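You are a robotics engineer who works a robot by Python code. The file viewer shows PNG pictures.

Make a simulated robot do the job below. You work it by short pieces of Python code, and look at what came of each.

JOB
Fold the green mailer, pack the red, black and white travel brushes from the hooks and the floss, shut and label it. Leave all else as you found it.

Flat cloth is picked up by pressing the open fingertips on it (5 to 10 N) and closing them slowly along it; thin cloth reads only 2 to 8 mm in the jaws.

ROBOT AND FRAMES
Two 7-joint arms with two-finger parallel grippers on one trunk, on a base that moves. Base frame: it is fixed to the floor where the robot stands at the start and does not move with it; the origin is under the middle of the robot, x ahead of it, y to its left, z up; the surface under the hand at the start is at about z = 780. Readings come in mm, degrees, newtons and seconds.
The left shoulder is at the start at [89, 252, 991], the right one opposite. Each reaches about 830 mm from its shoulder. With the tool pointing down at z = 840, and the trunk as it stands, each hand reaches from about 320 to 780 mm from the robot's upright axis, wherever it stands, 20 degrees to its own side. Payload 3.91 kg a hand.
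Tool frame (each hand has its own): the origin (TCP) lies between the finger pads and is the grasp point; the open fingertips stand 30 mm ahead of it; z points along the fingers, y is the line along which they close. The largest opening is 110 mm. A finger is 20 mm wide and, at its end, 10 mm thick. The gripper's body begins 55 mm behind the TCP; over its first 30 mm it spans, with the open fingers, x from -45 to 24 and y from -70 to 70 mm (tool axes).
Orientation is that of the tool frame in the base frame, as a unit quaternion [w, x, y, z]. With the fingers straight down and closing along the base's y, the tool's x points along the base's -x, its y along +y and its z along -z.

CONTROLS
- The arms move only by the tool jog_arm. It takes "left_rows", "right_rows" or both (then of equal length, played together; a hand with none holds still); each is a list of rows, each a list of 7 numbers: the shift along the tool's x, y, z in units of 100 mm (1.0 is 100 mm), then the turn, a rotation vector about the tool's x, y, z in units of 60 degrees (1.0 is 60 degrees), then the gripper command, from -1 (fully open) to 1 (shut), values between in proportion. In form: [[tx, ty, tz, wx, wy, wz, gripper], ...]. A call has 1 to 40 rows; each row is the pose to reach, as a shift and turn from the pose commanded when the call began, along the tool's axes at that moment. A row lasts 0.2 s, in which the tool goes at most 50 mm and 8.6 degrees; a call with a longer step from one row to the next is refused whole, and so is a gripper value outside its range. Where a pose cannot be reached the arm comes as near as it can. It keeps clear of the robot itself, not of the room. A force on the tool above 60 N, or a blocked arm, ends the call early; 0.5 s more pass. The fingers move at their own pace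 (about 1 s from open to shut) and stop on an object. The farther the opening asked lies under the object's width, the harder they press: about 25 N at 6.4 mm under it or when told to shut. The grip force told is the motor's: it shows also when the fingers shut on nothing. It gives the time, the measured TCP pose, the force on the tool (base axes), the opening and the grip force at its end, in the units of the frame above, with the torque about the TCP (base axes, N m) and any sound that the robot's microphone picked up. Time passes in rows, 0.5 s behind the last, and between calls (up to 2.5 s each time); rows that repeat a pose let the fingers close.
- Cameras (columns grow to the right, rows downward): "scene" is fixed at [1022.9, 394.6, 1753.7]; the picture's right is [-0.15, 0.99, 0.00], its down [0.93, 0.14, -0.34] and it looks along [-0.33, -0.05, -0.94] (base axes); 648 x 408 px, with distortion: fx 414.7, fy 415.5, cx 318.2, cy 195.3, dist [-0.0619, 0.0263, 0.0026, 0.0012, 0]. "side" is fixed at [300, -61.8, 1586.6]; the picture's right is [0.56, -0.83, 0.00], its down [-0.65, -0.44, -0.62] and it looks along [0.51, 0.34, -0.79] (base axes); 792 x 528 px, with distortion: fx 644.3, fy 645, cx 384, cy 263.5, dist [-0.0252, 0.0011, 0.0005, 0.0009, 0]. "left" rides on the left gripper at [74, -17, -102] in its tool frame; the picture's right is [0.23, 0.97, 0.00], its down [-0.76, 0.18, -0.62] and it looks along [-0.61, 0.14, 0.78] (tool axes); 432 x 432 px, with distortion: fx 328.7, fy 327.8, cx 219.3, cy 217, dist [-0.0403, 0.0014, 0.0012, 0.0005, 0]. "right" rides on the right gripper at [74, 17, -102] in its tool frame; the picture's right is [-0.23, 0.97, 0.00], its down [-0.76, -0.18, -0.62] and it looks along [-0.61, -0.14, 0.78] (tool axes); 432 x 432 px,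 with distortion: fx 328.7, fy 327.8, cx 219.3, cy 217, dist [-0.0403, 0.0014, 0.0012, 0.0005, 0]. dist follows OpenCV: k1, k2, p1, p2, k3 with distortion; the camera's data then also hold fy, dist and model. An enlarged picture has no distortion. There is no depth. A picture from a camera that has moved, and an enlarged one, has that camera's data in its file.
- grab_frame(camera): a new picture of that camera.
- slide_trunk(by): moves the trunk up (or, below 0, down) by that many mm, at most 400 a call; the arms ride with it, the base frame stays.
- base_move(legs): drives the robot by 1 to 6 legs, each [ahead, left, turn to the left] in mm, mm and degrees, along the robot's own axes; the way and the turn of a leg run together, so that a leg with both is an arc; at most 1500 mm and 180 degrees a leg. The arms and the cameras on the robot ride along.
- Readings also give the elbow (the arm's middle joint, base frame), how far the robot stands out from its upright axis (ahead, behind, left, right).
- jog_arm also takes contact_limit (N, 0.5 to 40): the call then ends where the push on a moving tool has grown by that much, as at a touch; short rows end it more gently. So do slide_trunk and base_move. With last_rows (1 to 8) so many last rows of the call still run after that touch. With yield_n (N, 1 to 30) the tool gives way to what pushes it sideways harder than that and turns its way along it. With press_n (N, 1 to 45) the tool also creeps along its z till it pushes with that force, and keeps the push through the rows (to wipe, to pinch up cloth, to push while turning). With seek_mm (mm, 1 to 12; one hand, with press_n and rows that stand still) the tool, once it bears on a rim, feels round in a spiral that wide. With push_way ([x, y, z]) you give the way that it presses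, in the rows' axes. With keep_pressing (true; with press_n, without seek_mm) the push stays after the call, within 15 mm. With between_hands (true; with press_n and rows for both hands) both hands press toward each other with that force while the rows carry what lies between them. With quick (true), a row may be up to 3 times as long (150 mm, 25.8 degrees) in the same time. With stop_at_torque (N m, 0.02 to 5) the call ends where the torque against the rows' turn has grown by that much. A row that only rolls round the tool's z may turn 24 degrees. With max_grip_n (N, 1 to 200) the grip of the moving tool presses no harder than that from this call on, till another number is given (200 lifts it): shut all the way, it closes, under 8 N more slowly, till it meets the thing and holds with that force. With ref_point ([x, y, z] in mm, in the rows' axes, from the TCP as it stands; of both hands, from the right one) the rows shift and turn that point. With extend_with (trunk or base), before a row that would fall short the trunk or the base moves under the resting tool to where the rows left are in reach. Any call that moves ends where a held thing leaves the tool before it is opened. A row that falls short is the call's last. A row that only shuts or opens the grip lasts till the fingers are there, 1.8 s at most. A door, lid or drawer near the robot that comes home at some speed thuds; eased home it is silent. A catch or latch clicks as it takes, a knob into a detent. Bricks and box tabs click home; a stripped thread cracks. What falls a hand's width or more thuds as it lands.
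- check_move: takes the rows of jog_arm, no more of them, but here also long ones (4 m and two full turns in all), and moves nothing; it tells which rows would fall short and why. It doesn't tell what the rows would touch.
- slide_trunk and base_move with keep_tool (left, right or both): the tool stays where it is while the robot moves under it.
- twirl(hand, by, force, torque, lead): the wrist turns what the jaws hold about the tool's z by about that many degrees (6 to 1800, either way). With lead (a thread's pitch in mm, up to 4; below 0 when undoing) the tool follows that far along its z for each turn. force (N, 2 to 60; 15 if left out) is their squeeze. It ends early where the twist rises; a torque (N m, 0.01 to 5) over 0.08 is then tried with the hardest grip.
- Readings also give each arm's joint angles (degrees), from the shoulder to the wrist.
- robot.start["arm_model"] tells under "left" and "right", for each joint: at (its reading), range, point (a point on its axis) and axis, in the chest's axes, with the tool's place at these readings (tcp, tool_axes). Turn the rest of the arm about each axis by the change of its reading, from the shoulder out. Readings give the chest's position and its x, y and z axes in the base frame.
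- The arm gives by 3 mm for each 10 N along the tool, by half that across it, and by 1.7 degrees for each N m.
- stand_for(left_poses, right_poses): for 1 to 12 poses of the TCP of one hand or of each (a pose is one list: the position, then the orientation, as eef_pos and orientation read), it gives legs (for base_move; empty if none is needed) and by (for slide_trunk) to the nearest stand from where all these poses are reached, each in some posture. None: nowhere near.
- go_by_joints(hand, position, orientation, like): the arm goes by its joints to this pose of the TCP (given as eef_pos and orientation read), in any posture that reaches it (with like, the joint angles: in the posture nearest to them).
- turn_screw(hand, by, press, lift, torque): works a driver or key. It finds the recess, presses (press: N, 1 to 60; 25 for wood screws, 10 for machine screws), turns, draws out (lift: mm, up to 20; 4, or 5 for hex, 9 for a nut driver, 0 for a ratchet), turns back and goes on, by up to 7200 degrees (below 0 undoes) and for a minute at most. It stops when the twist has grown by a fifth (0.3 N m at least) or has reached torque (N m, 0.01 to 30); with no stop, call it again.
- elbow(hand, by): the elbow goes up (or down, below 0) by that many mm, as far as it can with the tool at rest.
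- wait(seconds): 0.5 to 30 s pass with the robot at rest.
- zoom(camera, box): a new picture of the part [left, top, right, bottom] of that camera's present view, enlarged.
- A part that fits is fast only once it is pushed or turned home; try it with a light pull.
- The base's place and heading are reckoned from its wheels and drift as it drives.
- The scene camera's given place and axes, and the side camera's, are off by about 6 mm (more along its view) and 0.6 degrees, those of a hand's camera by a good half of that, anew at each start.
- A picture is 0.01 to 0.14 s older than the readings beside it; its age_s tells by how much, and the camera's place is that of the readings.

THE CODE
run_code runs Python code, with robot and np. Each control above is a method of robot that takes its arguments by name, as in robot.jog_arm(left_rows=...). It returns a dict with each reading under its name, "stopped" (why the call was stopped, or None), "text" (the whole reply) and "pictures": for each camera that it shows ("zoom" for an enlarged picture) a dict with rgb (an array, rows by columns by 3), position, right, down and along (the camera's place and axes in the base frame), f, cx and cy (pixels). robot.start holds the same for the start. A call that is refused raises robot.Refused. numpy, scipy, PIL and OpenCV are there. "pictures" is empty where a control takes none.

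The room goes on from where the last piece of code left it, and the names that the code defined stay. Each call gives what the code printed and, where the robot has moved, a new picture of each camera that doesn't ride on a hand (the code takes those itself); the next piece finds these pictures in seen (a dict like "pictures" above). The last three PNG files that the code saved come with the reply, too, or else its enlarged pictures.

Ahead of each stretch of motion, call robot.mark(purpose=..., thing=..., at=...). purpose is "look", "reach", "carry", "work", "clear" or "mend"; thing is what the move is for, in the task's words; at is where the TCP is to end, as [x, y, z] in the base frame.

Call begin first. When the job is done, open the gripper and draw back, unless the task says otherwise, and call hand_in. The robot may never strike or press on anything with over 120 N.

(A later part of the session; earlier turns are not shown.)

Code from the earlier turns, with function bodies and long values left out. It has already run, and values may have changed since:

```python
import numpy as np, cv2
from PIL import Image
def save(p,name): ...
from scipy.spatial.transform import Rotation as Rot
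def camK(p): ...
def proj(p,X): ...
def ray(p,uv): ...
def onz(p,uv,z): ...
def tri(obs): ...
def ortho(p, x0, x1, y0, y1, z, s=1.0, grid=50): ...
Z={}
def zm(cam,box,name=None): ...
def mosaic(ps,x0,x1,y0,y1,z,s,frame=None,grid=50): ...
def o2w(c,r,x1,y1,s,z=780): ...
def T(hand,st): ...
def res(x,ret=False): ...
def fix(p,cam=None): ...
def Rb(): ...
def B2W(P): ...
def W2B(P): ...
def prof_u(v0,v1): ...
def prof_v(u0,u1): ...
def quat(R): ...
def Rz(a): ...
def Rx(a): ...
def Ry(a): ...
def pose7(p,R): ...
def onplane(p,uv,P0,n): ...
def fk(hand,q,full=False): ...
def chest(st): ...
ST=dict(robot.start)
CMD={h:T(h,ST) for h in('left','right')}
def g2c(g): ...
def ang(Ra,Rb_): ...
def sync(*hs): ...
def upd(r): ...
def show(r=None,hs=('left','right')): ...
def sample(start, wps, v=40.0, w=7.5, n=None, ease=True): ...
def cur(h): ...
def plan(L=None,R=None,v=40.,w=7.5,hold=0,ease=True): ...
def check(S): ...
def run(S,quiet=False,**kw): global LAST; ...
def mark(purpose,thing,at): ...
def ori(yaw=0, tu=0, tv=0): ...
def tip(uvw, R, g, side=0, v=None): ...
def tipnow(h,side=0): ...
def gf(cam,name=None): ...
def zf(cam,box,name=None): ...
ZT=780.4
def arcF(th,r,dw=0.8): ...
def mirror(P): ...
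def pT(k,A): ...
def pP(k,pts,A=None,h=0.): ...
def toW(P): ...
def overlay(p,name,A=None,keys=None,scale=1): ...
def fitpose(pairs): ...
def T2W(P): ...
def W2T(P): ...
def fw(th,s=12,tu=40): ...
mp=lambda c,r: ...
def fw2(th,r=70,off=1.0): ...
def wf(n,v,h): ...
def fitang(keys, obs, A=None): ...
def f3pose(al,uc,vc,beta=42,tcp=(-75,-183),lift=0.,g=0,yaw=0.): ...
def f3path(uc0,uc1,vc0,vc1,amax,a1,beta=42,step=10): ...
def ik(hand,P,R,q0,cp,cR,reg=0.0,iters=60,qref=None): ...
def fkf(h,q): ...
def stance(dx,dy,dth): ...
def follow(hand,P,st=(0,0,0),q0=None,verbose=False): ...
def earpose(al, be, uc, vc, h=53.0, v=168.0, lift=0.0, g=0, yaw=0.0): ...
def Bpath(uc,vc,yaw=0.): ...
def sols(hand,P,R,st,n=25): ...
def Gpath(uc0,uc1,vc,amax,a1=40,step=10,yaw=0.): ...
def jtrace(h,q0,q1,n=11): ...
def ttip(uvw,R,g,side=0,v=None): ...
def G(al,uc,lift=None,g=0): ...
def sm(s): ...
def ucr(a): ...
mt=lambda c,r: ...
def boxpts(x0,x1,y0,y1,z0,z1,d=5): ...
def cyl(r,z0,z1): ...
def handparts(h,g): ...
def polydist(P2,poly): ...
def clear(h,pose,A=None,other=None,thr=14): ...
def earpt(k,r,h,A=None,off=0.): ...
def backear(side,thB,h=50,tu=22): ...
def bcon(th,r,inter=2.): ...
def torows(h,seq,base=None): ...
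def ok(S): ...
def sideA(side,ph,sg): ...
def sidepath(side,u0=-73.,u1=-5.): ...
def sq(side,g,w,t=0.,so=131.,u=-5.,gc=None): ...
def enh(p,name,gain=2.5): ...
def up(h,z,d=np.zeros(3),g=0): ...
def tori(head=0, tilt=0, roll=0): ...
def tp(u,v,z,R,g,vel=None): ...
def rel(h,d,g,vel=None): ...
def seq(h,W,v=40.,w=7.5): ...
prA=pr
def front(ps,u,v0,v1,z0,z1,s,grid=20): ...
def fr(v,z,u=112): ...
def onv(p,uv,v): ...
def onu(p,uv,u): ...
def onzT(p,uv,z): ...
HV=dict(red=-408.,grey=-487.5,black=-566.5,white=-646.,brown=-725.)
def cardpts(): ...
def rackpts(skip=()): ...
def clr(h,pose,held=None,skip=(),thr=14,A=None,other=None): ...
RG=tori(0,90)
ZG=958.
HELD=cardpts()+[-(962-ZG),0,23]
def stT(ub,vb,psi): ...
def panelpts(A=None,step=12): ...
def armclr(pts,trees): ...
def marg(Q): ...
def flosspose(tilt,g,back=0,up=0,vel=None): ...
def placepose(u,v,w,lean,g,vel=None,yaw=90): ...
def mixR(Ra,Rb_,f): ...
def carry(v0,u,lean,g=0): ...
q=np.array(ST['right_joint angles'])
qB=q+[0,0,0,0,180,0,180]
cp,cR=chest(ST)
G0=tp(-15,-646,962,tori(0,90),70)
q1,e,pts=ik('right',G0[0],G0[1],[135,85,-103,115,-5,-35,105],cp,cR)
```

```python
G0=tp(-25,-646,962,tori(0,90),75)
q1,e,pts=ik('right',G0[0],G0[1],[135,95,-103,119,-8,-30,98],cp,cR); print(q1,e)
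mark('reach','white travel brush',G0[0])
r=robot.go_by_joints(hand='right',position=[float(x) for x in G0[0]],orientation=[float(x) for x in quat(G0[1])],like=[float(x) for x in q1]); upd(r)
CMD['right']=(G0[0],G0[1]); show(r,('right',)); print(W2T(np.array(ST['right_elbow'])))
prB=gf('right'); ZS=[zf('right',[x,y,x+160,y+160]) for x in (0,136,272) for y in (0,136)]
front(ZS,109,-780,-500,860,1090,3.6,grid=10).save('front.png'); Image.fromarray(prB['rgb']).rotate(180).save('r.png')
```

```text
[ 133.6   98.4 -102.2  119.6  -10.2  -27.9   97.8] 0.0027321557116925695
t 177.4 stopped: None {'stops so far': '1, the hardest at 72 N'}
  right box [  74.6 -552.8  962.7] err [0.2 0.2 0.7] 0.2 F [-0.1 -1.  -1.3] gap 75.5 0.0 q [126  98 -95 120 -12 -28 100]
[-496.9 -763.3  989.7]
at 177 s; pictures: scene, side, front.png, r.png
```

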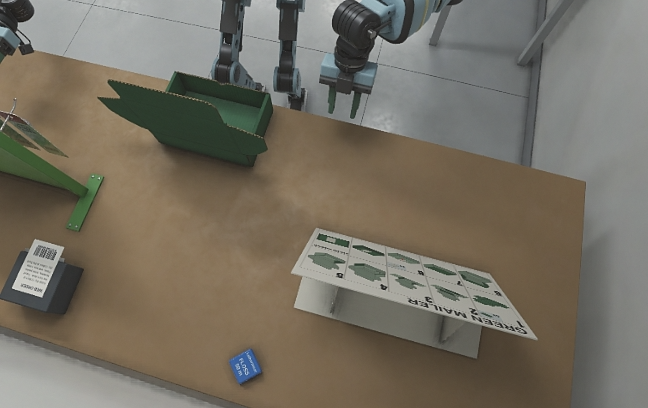

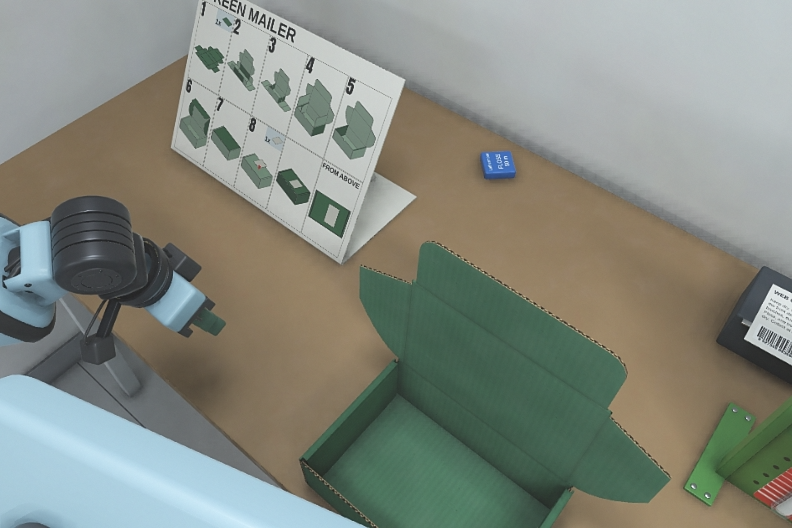

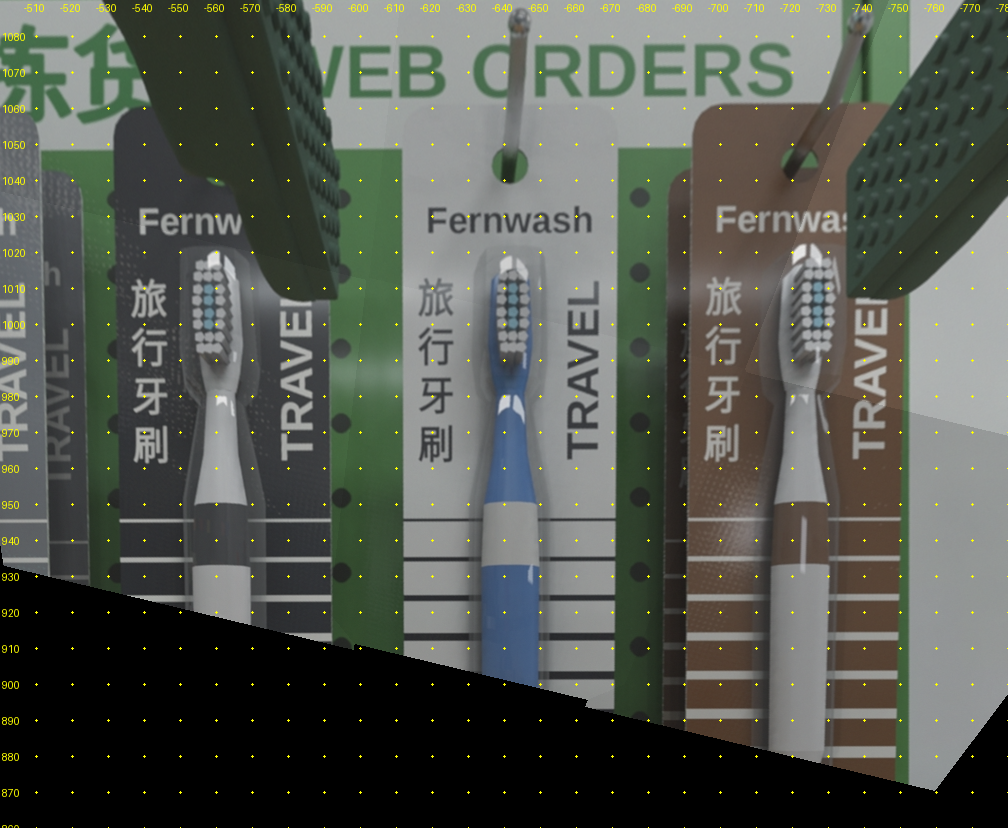

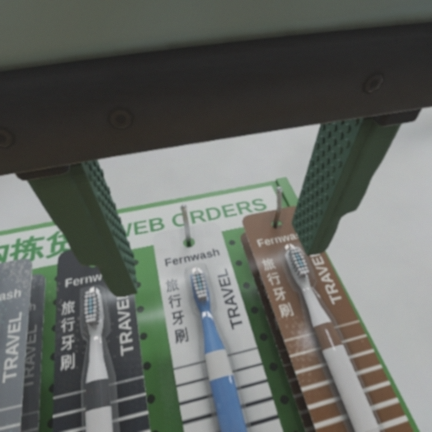

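```python
def fb(v,z,u=109): return proj(prB,T2W(np.array([[u,v,z]])))[0]
for nm,a,b in [('white L',(-618.3,945.7),(-611.9,945.8)),('white R',(-677.5,945.7),(-670.8,945.8)),('black L',(-538.4,945.5),(-533.3,945.7)),('black R',(-598,945.5),(-591.8,945.7)),('white F',(-626.5,1030),(-618.5,1031.5)),('black F',(-545.5,1031),(-538.7,1031.8)),('hole',(-650,1043),(-641.5,1044.2)),('brown L',(-698.3,946),(-691.2,946))]:
    X,e=tri([(prA,fr(*a)),(prB,fb(*b))]); print(nm,W2T(X),np.round(e,1))
for u in (66,70,74): print('tip',onu(prB,fb(-644.3,1084),u), 'A black', onu(prA,fr(-589,1060),u))
print('bend',onu(prB,fb(-643.3,1064),84), 'at card',onu(prB,fb(-641.8,1047.5),105))
a=zf('right',[180,150,300,270]); Image.fromarray(a['rgb']).rotate(180).resize((864,864),Image.BICUBIC).save('a.png')
```

```text
white L [ 104.7 -612.7  945.8] [1.2 1.2]
white R [ 105.1 -670.7  945.8] [1.2 1.2]
black L [ 105.4 -535.2  945.7] [1. 1.]
black R [ 104.7 -593.   945.6] [1.2 1.2]
white F [ 102.4 -619.2 1028.3] [1. 1.]
black F [ 103.5 -541.1 1029.3] [1. 1.]
hole [ 102.3 -641.7 1040.8] [1.1 1.1]
brown L [ 105.  -690.9  946.1] [1.3 1.3]
tip [  66.  -640.8 1047.8] A black [  66.  -563.1 1051.3]
tip [  70.  -641.1 1051.1] A black [  70.  -565.3 1052.1]
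tip [  74.  -641.4 1054.5] A black [  74.  -567.6 1052.8]
bend [  84.  -641.4 1045. ] at card [ 105.  -641.5 1044.7]
at 177 s; pictures: a.png
```

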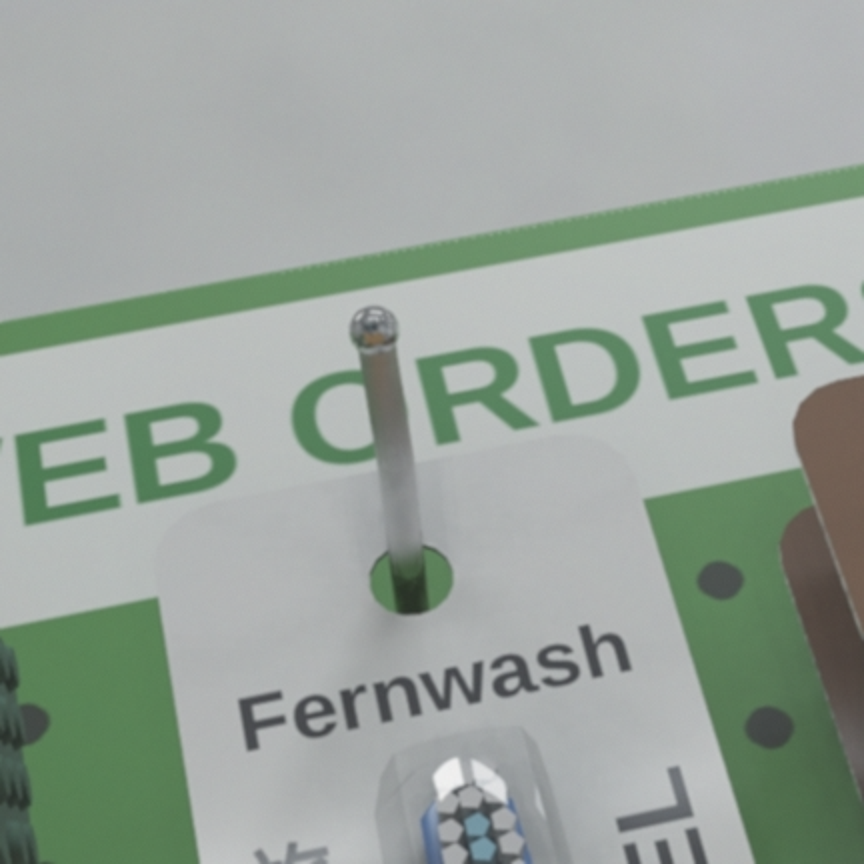

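```python
HV.update(white=-641.6,black=-563.3,red=-405.5,grey=-484.,brown=-720.5)
S=plan(R=[tp(45,HV['white'],ZG,RG,68,30),tp(83.5,HV['white'],ZG,RG,68,14)])
mark('reach','white travel brush',S['right'][-1][0])
r=run(S); print(W2T(T('right',ST)[0]))
p_=gf('right'); Image.fromarray(p_['rgb']).rotate(180).resize((864,864),Image.BICUBIC).save('r.png')
front([p_],105,-700,-580,930,1070,5,grid=10).save('front.png')
```

```text
t 179.0 stopped: None {"right joints allow a turn about the tool's z of": [320.0, -300.0], 'stops so far': '1, the hardest at 72 N'}
  right box [ 183.8 -548.4  958.7] err [0.9 0.1 0.7] 0.1 F [ 0.4 -0.3  0.1] gap 68.1 0.0 q [127  80 -97  98 -14 -25 104]
[  84.4 -641.5  958.7]
at 179 s; pictures: scene, side, r.png, front.png
```

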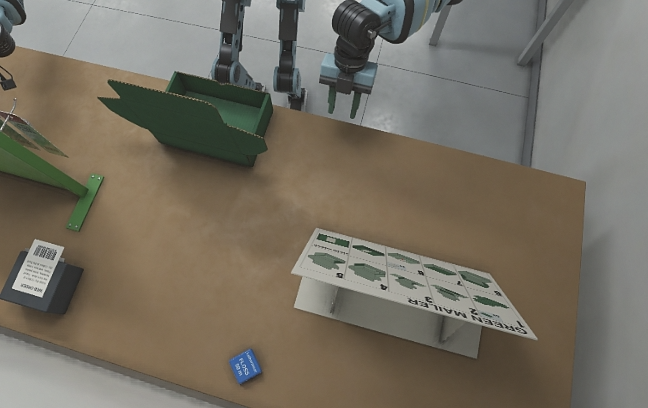

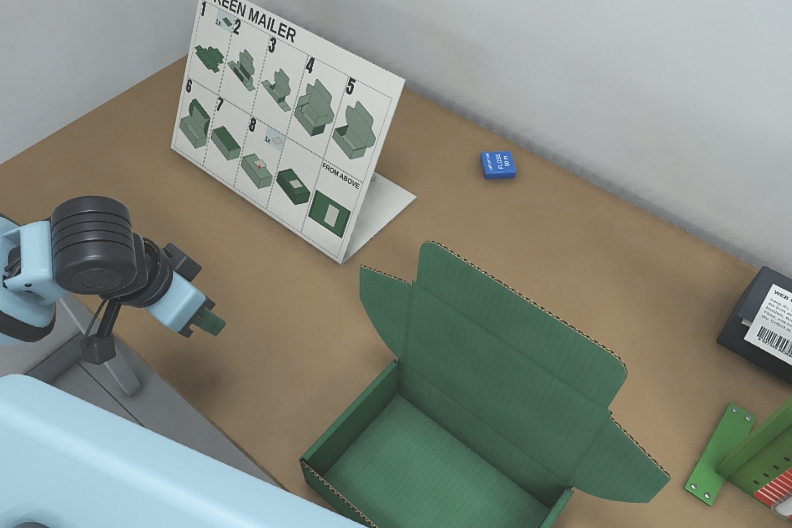

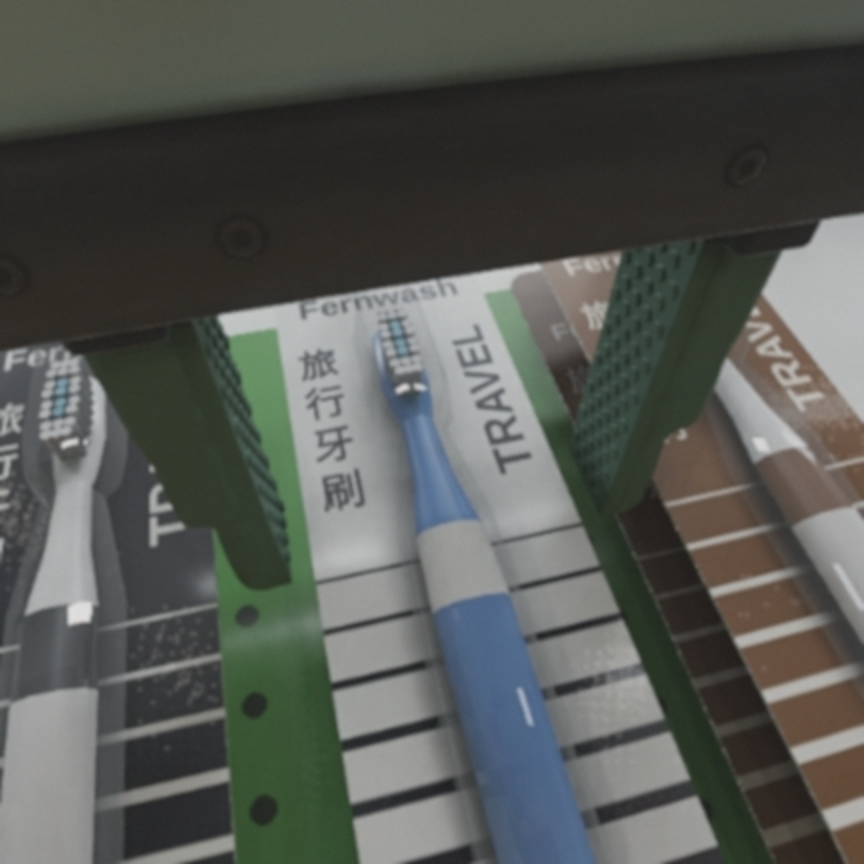

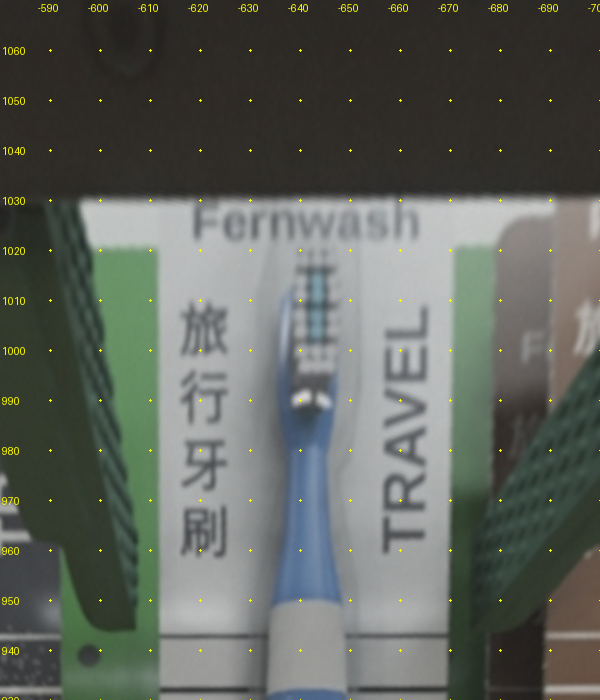

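```python
def gripcard(name):
    c=cur('right'); mark('reach',name+' travel brush',c[0])
    r=run({'right':[(c[0],c[1],0)]},max_grip_n=12)
    return 52<ST['right_finger_gap']<61
def unhook(name):
    p0=W2T(CMD['right'][0]); 
    W=[tp(p0[0]+du,p0[1],p0[2]+dz,RG,0) for du,dz in [(-3,2),(-10,3),(-17,3.5),(-23,6),(-29,8.5),(-36,11),(-46,13)]]
    mark('carry',name+' travel brush',W[-1][0]); return run({'right':W},contact_limit=6)
if gripcard('white'):
    r=unhook('white')
p_=gf('right'); Image.fromarray(p_['rgb']).rotate(180).resize((864,864),Image.BICUBIC).save('r.png')
```

```text
t 180.2 stopped: None {"right joints allow a turn about the tool's z of": [320.0, -300.0], 'stops so far': '1, the hardest at 72 N'}
  right box [ 183.8 -548.4  958.6] err [0.9 0.1 0.6] 0.2 F [-0.8 -0.3 -0.6] gap 57.2 11.9 q [127  80 -97  98 -14 -25 104]
t 182.6 stopped: None {"right joints allow a turn about the tool's z of": [70.0, -270.0], 'stops so far': '1, the hardest at 72 N'}
  right box [ 136.8 -548.6  971.4] err [-0.   0.   0.4] 0.1 F [ 0.9 -0.3 -1. ] gap 57.2 12.3 q [128  88 -96 108  -8 -27  98]
at 183 s; pictures: scene, side, r.png
```

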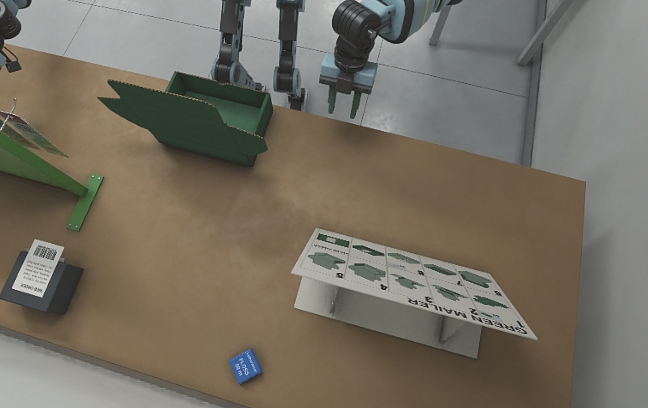

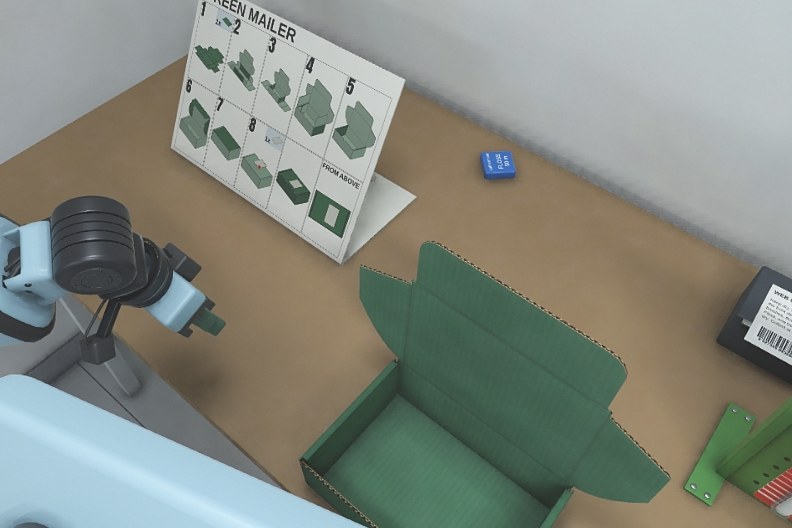

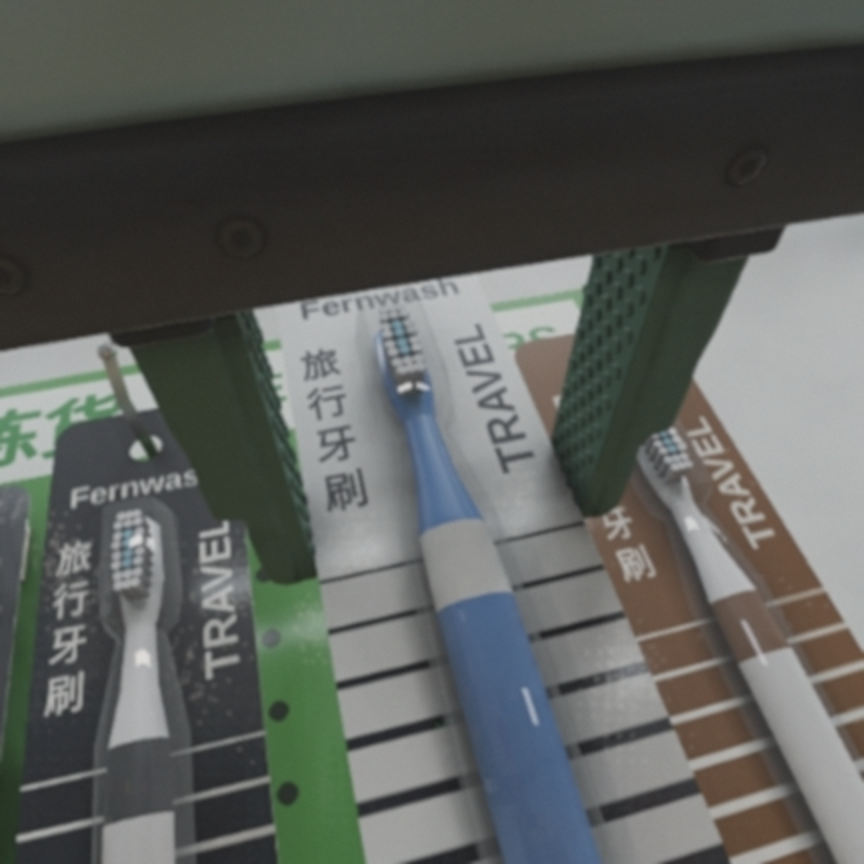

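```python
HELD=cardpts()+[-2.5,0,21]
def placepose(u,v,w,lean,g,vel=None,yaw=90):
    R=ori(yaw,tu=lean); o=(B2W([u,v,w+ZT])-R@np.array([-2.5,0,21.]),R,g); return o+(vel,) if vel else o
def carry(v0,u,lean,w,g=0):
    R1=ori(90,tu=lean)
    return [tp(-30,v0*0.8+0.2*-380,ZG+25,mixR(RG,R1,0.15),g),
            tp(-105,-300+0.15*(v0+408),990,mixR(RG,R1,0.6),g),
            placepose(min(u,0)-5,-25,135,lean,g),placepose(u-0.2*lean,0,75,lean,g,30),placepose(u,0,w,lean,g,16)]
S=plan(R=carry(HV['white'],26,12,30),v=42)
for s in S['right']: print(np.round(W2B(s[0])),clr('right',(s[0],s[1],58),HELD,('white',)))
if ok(S):
    mark('carry','white travel brush',S['right'][-1][0]); r=run(S)
    p_=gf('right','r'); zf('side',[280,225,690,528],'zs')
```

```text
[ 111. -534.  976.] []
[  87. -517.  980.] []
[  70. -497.  983.] []
[  58. -473.  984.] []
[  46. -445.  986.] []
[  34. -413.  987.] []
[  22. -377.  988.] []
[  12. -339.  989.] []
[   3. -299.  990.] []
[  -4. -260.  990.] []
[  -8. -221.  989.] []
[ -11. -178.  985.] []
[ -14. -134.  977.] []
[-14. -93. 967.] []
[-14. -60. 955.] []
[-11. -35. 942.] []
[ -5. -21. 927.] []
[  8.  -9. 903.] []
[ 18.  -3. 880.] []
[ 20.  -2. 865.] ['body-lid:14']
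[ 21.  -2. 851.] ['body-lid:12']
[ 21.  -2. 840.] ['body-lid:10']
[ 22.  -2. 831.] ['body-lid:9', 'f+-base:11', 'f+-table:13']
23 rows; check: every row is in reach
t 187.7 stopped: None {"right joints allow a turn about the tool's z of": [180.0, -160.0], 'stops so far': '1, the hardest at 72 N'}
  right box [ 21.8  -2.5 831.1] err [0.1 0.  0.2] 0.2 F [-1.3 -0.2 -0.5] gap 57.2 12.3 q [133   6 -95  82  86 -85  -7]
at 188 s; pictures: scene, side, r.png, zs.png
```

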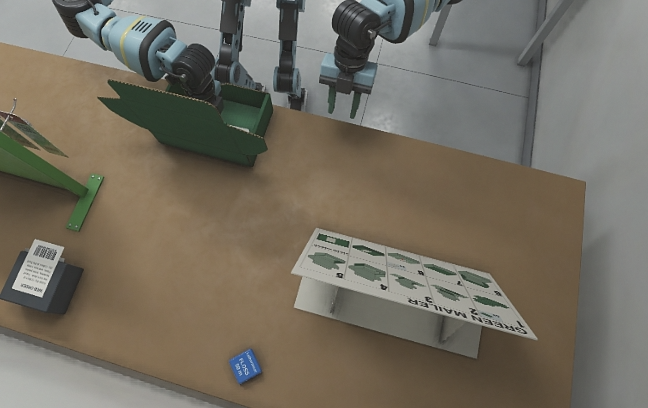

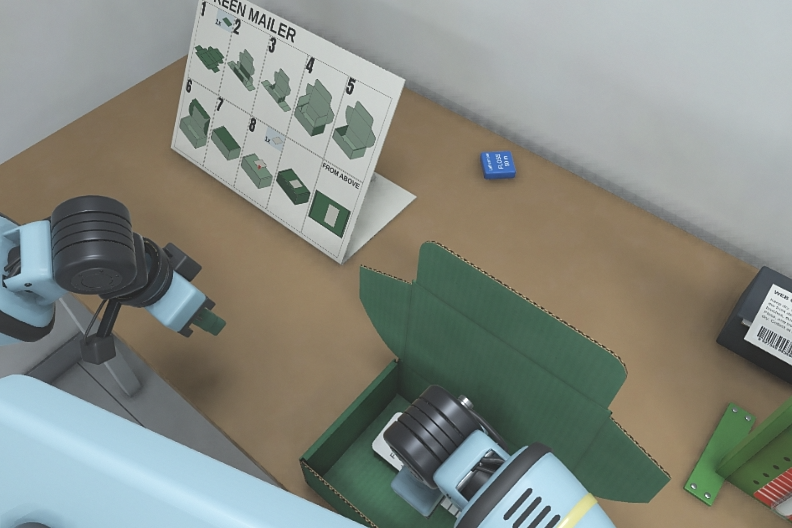

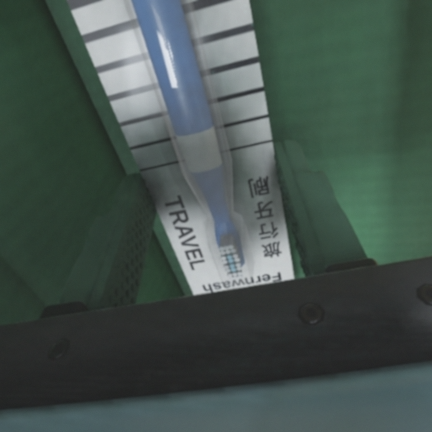

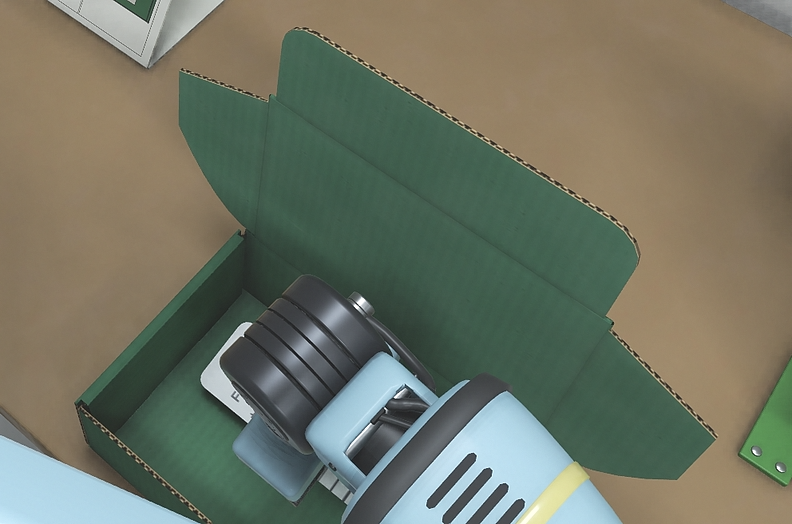

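```python
HV['black']=-563.8
def setdown(name,u,w,lean,v=0):
    W=[placepose(u,v,w+3,lean,0),placepose(u,v,w,lean,0),placepose(u,v,w,lean,67)]
    mark('carry',name+' travel brush',W[-1][0]); return run({'right':W})
def tocard(name,u,lean,w):
    v0=HV[name]; R1=ori(90,tu=lean)
    return [placepose(u-0.2*lean,0,75,lean,68,25),placepose(min(u,0)-5,-25,125,lean,68),tp(-105,-300+0.15*(v0+408),980,mixR(RG,R1,0.6),68),tp(-30,v0*0.8+0.2*-380,ZG+12,mixR(RG,R1,0.15),68),tp(40,v0,ZG,RG,68,30),tp(83.5,v0,ZG,RG,68,14)]
r=setdown('white',26,20.5,12)
S=plan(R=tocard('black',26,12,20),v=42)
print([c for c in [clr('right',s,skip=('white',)) for s in S['right']] if c])
if not r['stopped'] and ok(S):
    mark('reach','black travel brush',S['right'][-1][0]); r=run(S); print(W2T(T('right',ST)[0]))
    p_=gf('right'); front([p_],105,-625,-505,930,1040,5,grid=10).save('front.png'); zf('side',[280,225,690,528],'zs')
```

```text
t 188.6 stopped: None {"right joints allow a turn about the tool's z of": [180.0, -160.0], 'stops so far': '1, the hardest at 72 N'}
  right box [ 22.7  -1.8 821.9] err [1.  0.7 0.5] 0.3 F [1.6 0.7 2.5] gap 67.5 0.0 q [132   6 -96  82  85 -84  -6]
[['body-lid:10', 'f--B:14'], ['body-lid:13'], ['f+-rack:13', 'f--rack:13'], ['f+-rack:5', 'f--rack:5'], ['f+-rack:4', 'f--rack:4']]
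25 rows; check: every row is in reach
t 194.0 stopped: None {"right joints allow a turn about the tool's z of": [230.0, -290.0], 'stops so far': '1, the hardest at 72 N'}
  right box [ 181.9 -470.9  958.2] err [-0.8 -0.2  0.2] 0.2 F [ 1.2 -0.3  0.5] gap 67.6 0.0 q [120  74 -88 106  -8 -38  96]
[  82.7 -564.   958.2]
at 194 s; pictures: scene, side, front.png, zs.png
```

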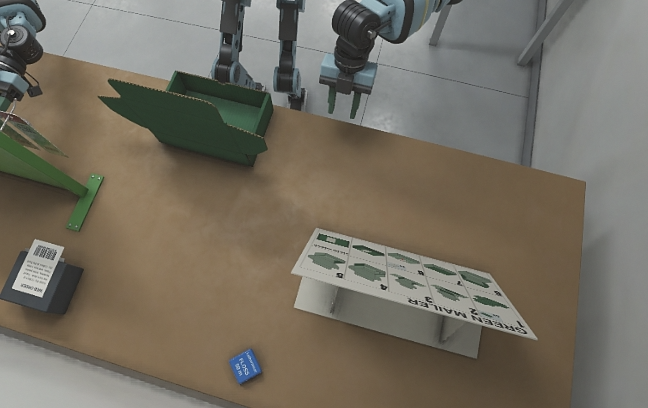

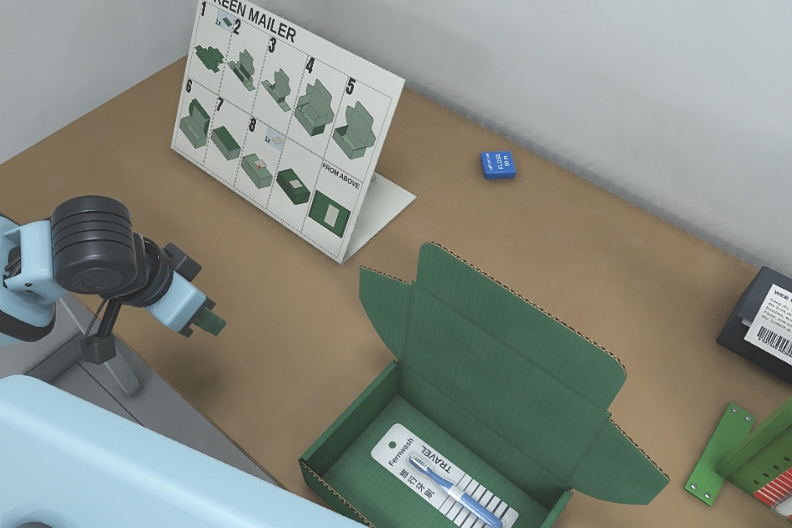

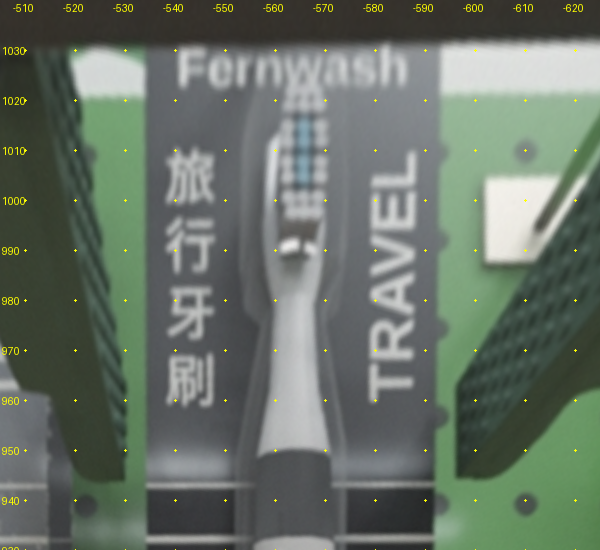

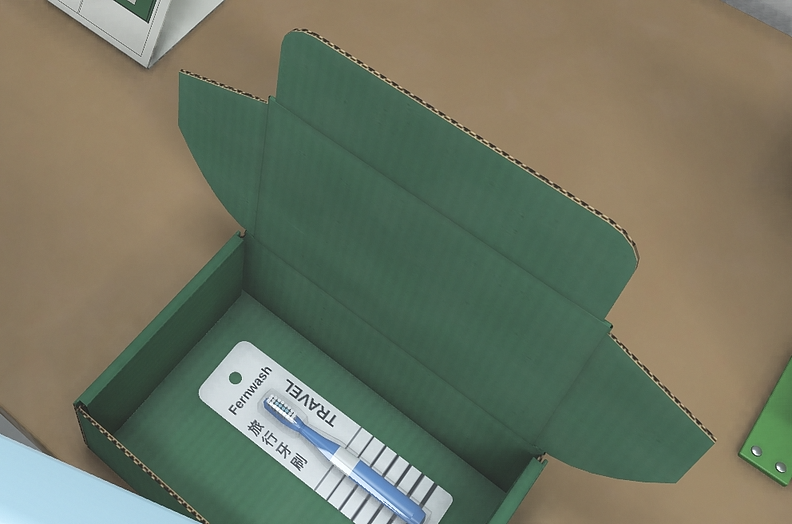

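```python
zs=Z['zs']; print(W2B(onz(zs,[(236,378),(424,521),(199,396),(246,341)],ZT+3)))
if gripcard('black'):
    r=unhook('black')
    p_=gf('right','r')
    if not r['stopped']:
        S=plan(R=carry(HV['black'],-28,0,25),v=42)
        print([c for c in [clr('right',(s[0],s[1],67),HELD,('white','black')) for s in S['right']] if c])
        if ok(S):
            mark('carry','black travel brush',S['right'][-1][0]); r=run(S)
            p_=gf('right','r2'); zf('side',[280,225,690,528],'zs')
```

```text
[[ 25.2  78.5 783.4]
 [ 29.6 -87.3 783.4]
 [ -3.3  90.8 783.4]
 [ 52.9  91.5 783.4]]
t 195.2 stopped: None {"right joints allow a turn about the tool's z of": [230.0, -290.0], 'stops so far': '1, the hardest at 72 N'}
  right box [ 182.  -471.   958.2] err [-0.8 -0.3  0.2] 0.2 F [0.3 0.  0. ] gap 57.1 12.3 q [120  74 -88 106  -8 -38  96]
t 197.7 stopped: None {"right joints allow a turn about the tool's z of": [80.0, -280.0], 'stops so far': '1, the hardest at 72 N'}
  right box [ 136.6 -470.1  970.8] err [-0.2  0.7 -0.2] 0.2 F [-0.5  0.1 -0.9] gap 57.1 12.3 q [119  81 -86 116  -5 -41  94]
[['f+-F:12'], ['f+-F:10'], ['f+-F:8'], ['f+-F:8'], ['f+-F:8'], ['f+-F:7']]
24 rows; check: every row is in reach
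t 202.9 stopped: None {"right joints allow a turn about the tool's z of": [180.0, -160.0], 'stops so far': '1, the hardest at 72 N'}
  right box [-27.3  -3.3 826.7] err [ 0.7 -0.8  0.3] 0.4 F [0.2 0.1 0. ] gap 57.1 12.0 q [132   6 -94  85  96 -87  -6]
at 203 s; pictures: scene, side, r.png, r2.png, zs.png
```

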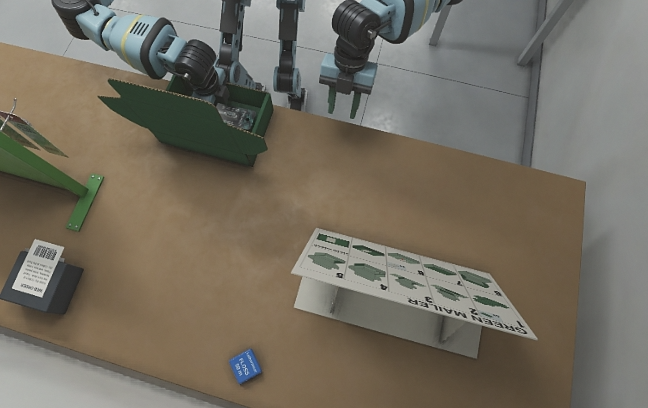

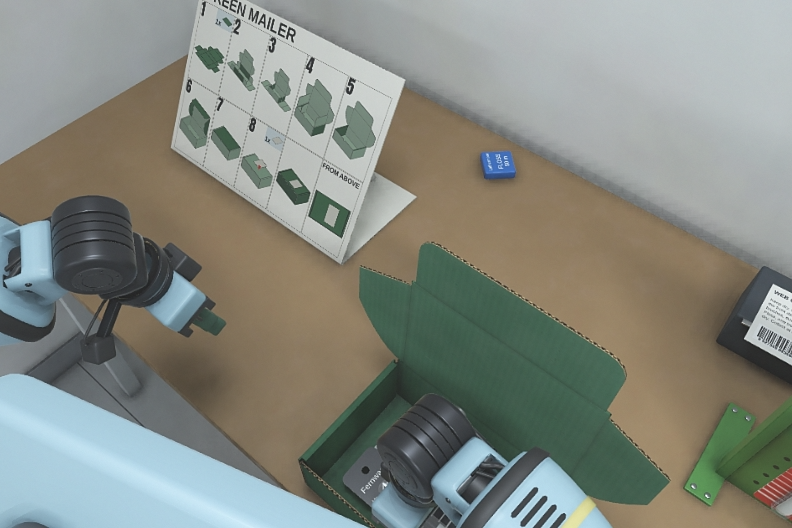

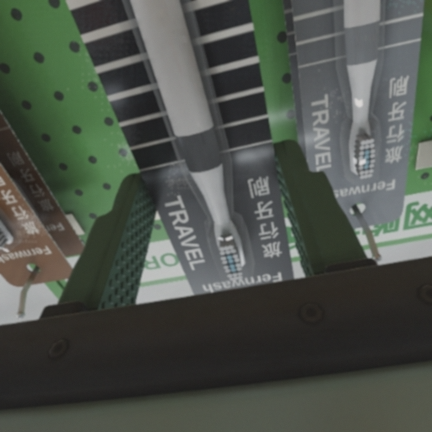

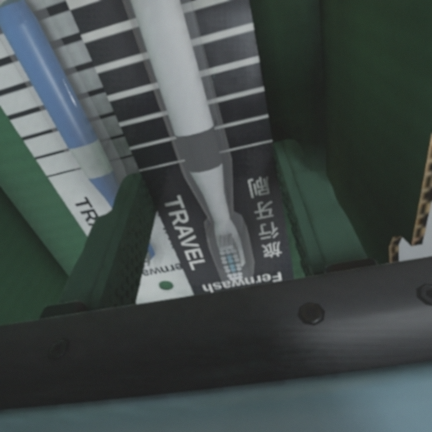

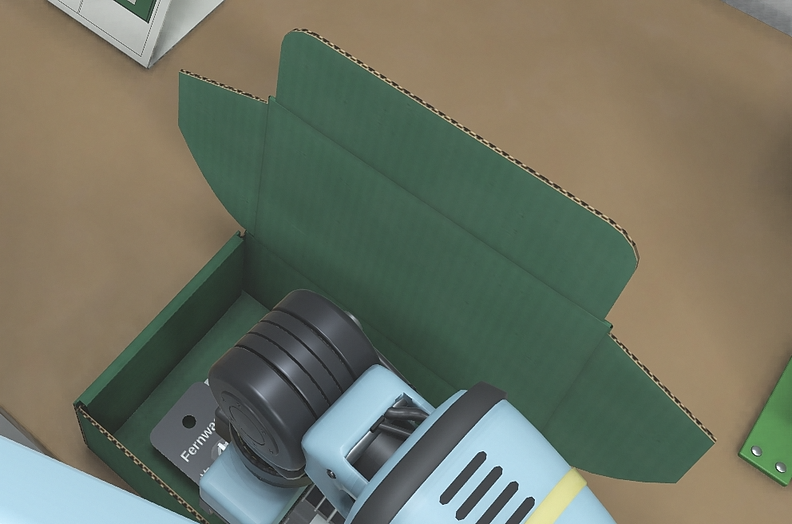

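```python
HV['red']=-407.; HV['grey']=-485.3
W=[placepose(-29,0,18,0,0),placepose(-29,0,15,0,0),placepose(-29,0,15,0,65)]
mark('carry','black travel brush',W[-1][0]); r=run({'right':W})
S=plan(R=tocard('red',-28,0,20),v=42)
print([c for c in [clr('right',s,skip=('white','black')) for s in S['right']] if c])
if not r['stopped'] and ok(S):
    mark('reach','red travel brush',S['right'][-1][0]); r=run(S); print(W2T(T('right',ST)[0]))
    p_=gf('right'); front([p_],105,-467,-347,930,1040,5,grid=10).save('front.png'); zf('side',[280,225,690,528],'zs'); zf('scene',[0,85,110,175],'z3')
```

```text
t 203.8 stopped: None {"right joints allow a turn about the tool's z of": [180.0, -160.0], 'stops so far': '1, the hardest at 72 N'}
  right box [-28.4  -2.1 816.4] err [0.6 0.4 0. ] 0.2 F [ 0.3  0.  -0.3] gap 65.3 0.1 q [131   6 -94  85  95 -87  -5]
[['f+-F:8'], ['f+-F:8'], ['f+-F:8'], ['f+-F:12'], ['f+-rack:11', 'f--rack:11'], ['f+-rack:4', 'f--rack:4'], ['f+-rack:4', 'f--rack:4']]
26 rows; check: every row is in reach
t 209.4 stopped: None {"right joints allow a turn about the tool's z of": [190.0, -300.0], 'stops so far': '1, the hardest at 72 N'}
  right box [ 182.3 -314.2  956.9] err [-0.2 -0.3 -1.1] 0.2 F [-0.2 -0.5 -0.2] gap 68.1 0.1 q [116  56 -83 111  -6 -61  90]
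[  83.3 -407.3  956.9]
at 209 s; pictures: scene, side, front.png, zs.png, z3.png
```

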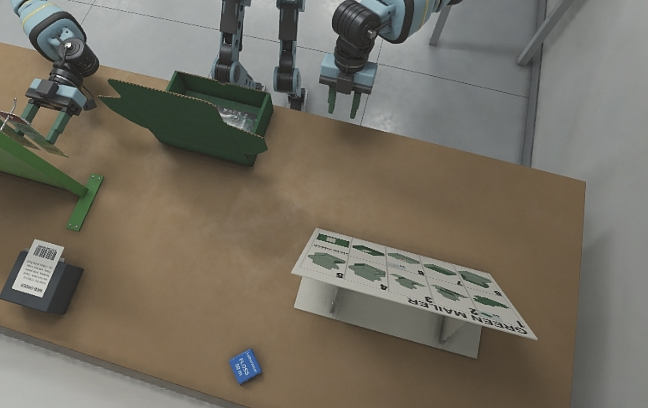

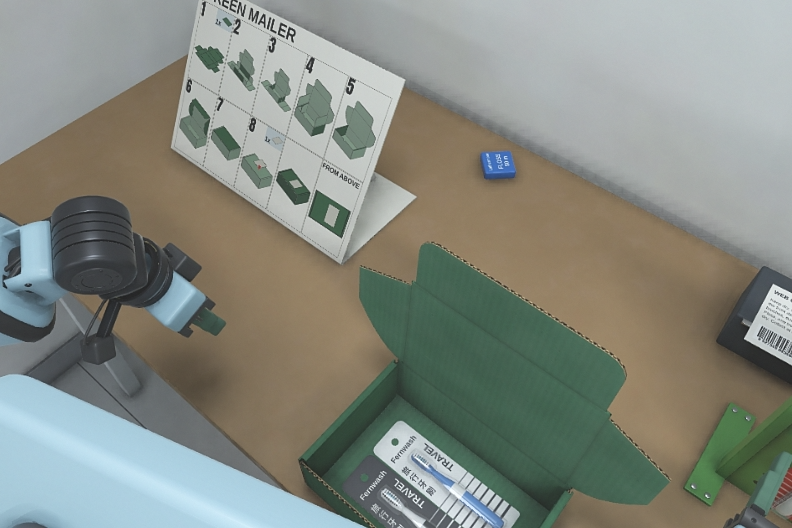

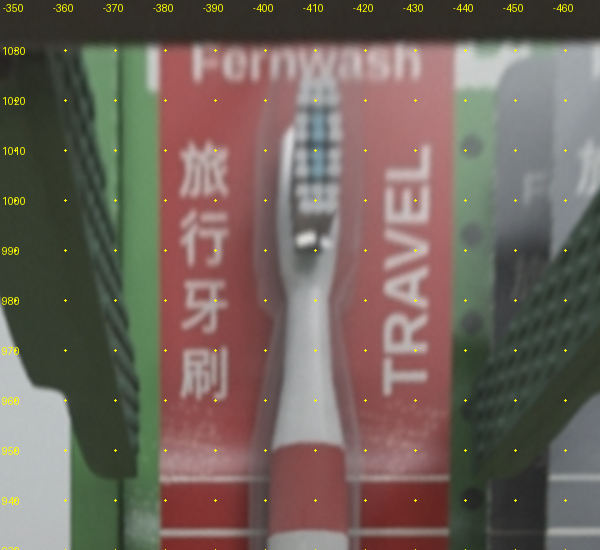

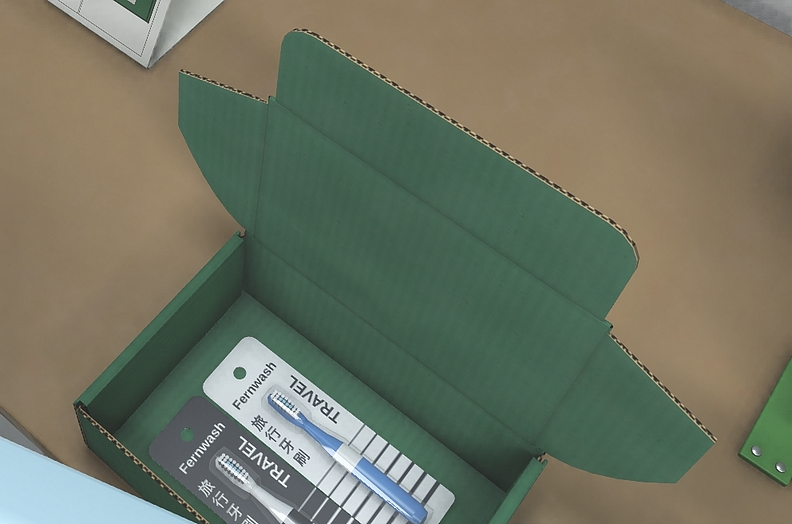

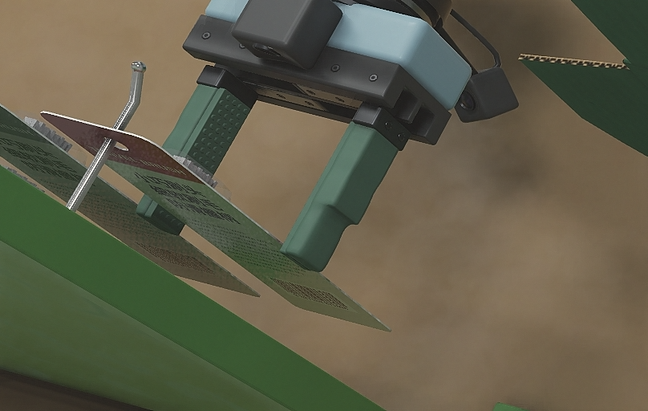

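```python
if gripcard('red'):
    r=unhook('red')
    zf('scene',[0,85,110,175],'z3')
    if not r['stopped']:
        S=plan(R=carry(HV['red'],0,0,36),v=42)
        bad=[c for c in [clr('right',(s[0],s[1],67),HELD,('white','black','red')) for s in S['right']] if c]; print(bad)
        if not bad and ok(S):
            mark('carry','red travel brush',S['right'][-1][0]); r=run(S)
            p_=gf('right','r2'); zf('side',[280,225,690,528],'zs')
```

```text
t 210.5 stopped: None {"right joints allow a turn about the tool's z of": [190.0, -300.0], 'stops so far': '1, the hardest at 72 N'}
  right box [ 182.5 -314.2  956.9] err [-0.  -0.3 -1.1] 0.2 F [-0.2 -0.2  0.4] gap 57.2 11.3 q [116  55 -83 111  -6 -61  90]
t 212.9 stopped: None {"right joints allow a turn about the tool's z of": [190.0, -300.0], 'stops so far': '1, the hardest at 72 N'}
  right box [ 136.6 -314.3  972.5] err [ 0.1 -0.3  1.5] 0.2 F [-0.3 -0.7  1. ] gap 57.2 12.6 q [115  60 -82 121  -4 -67  88]
[]
24 rows; check: every row is in reach
t 218.1 stopped: None {"right joints allow a turn about the tool's z of": [200.0, -160.0], 'stops so far': '1, the hardest at 72 N'}
  right box [  0.5  -1.4 837. ] err [ 0.5  1.1 -0.4] 0.2 F [-0.1  0.2 -0.4] gap 57.2 12.0 q [134   5 -94  78  98 -88 -11]
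at 218 s; pictures: scene, side, z3.png, r2.png, zs.png
```

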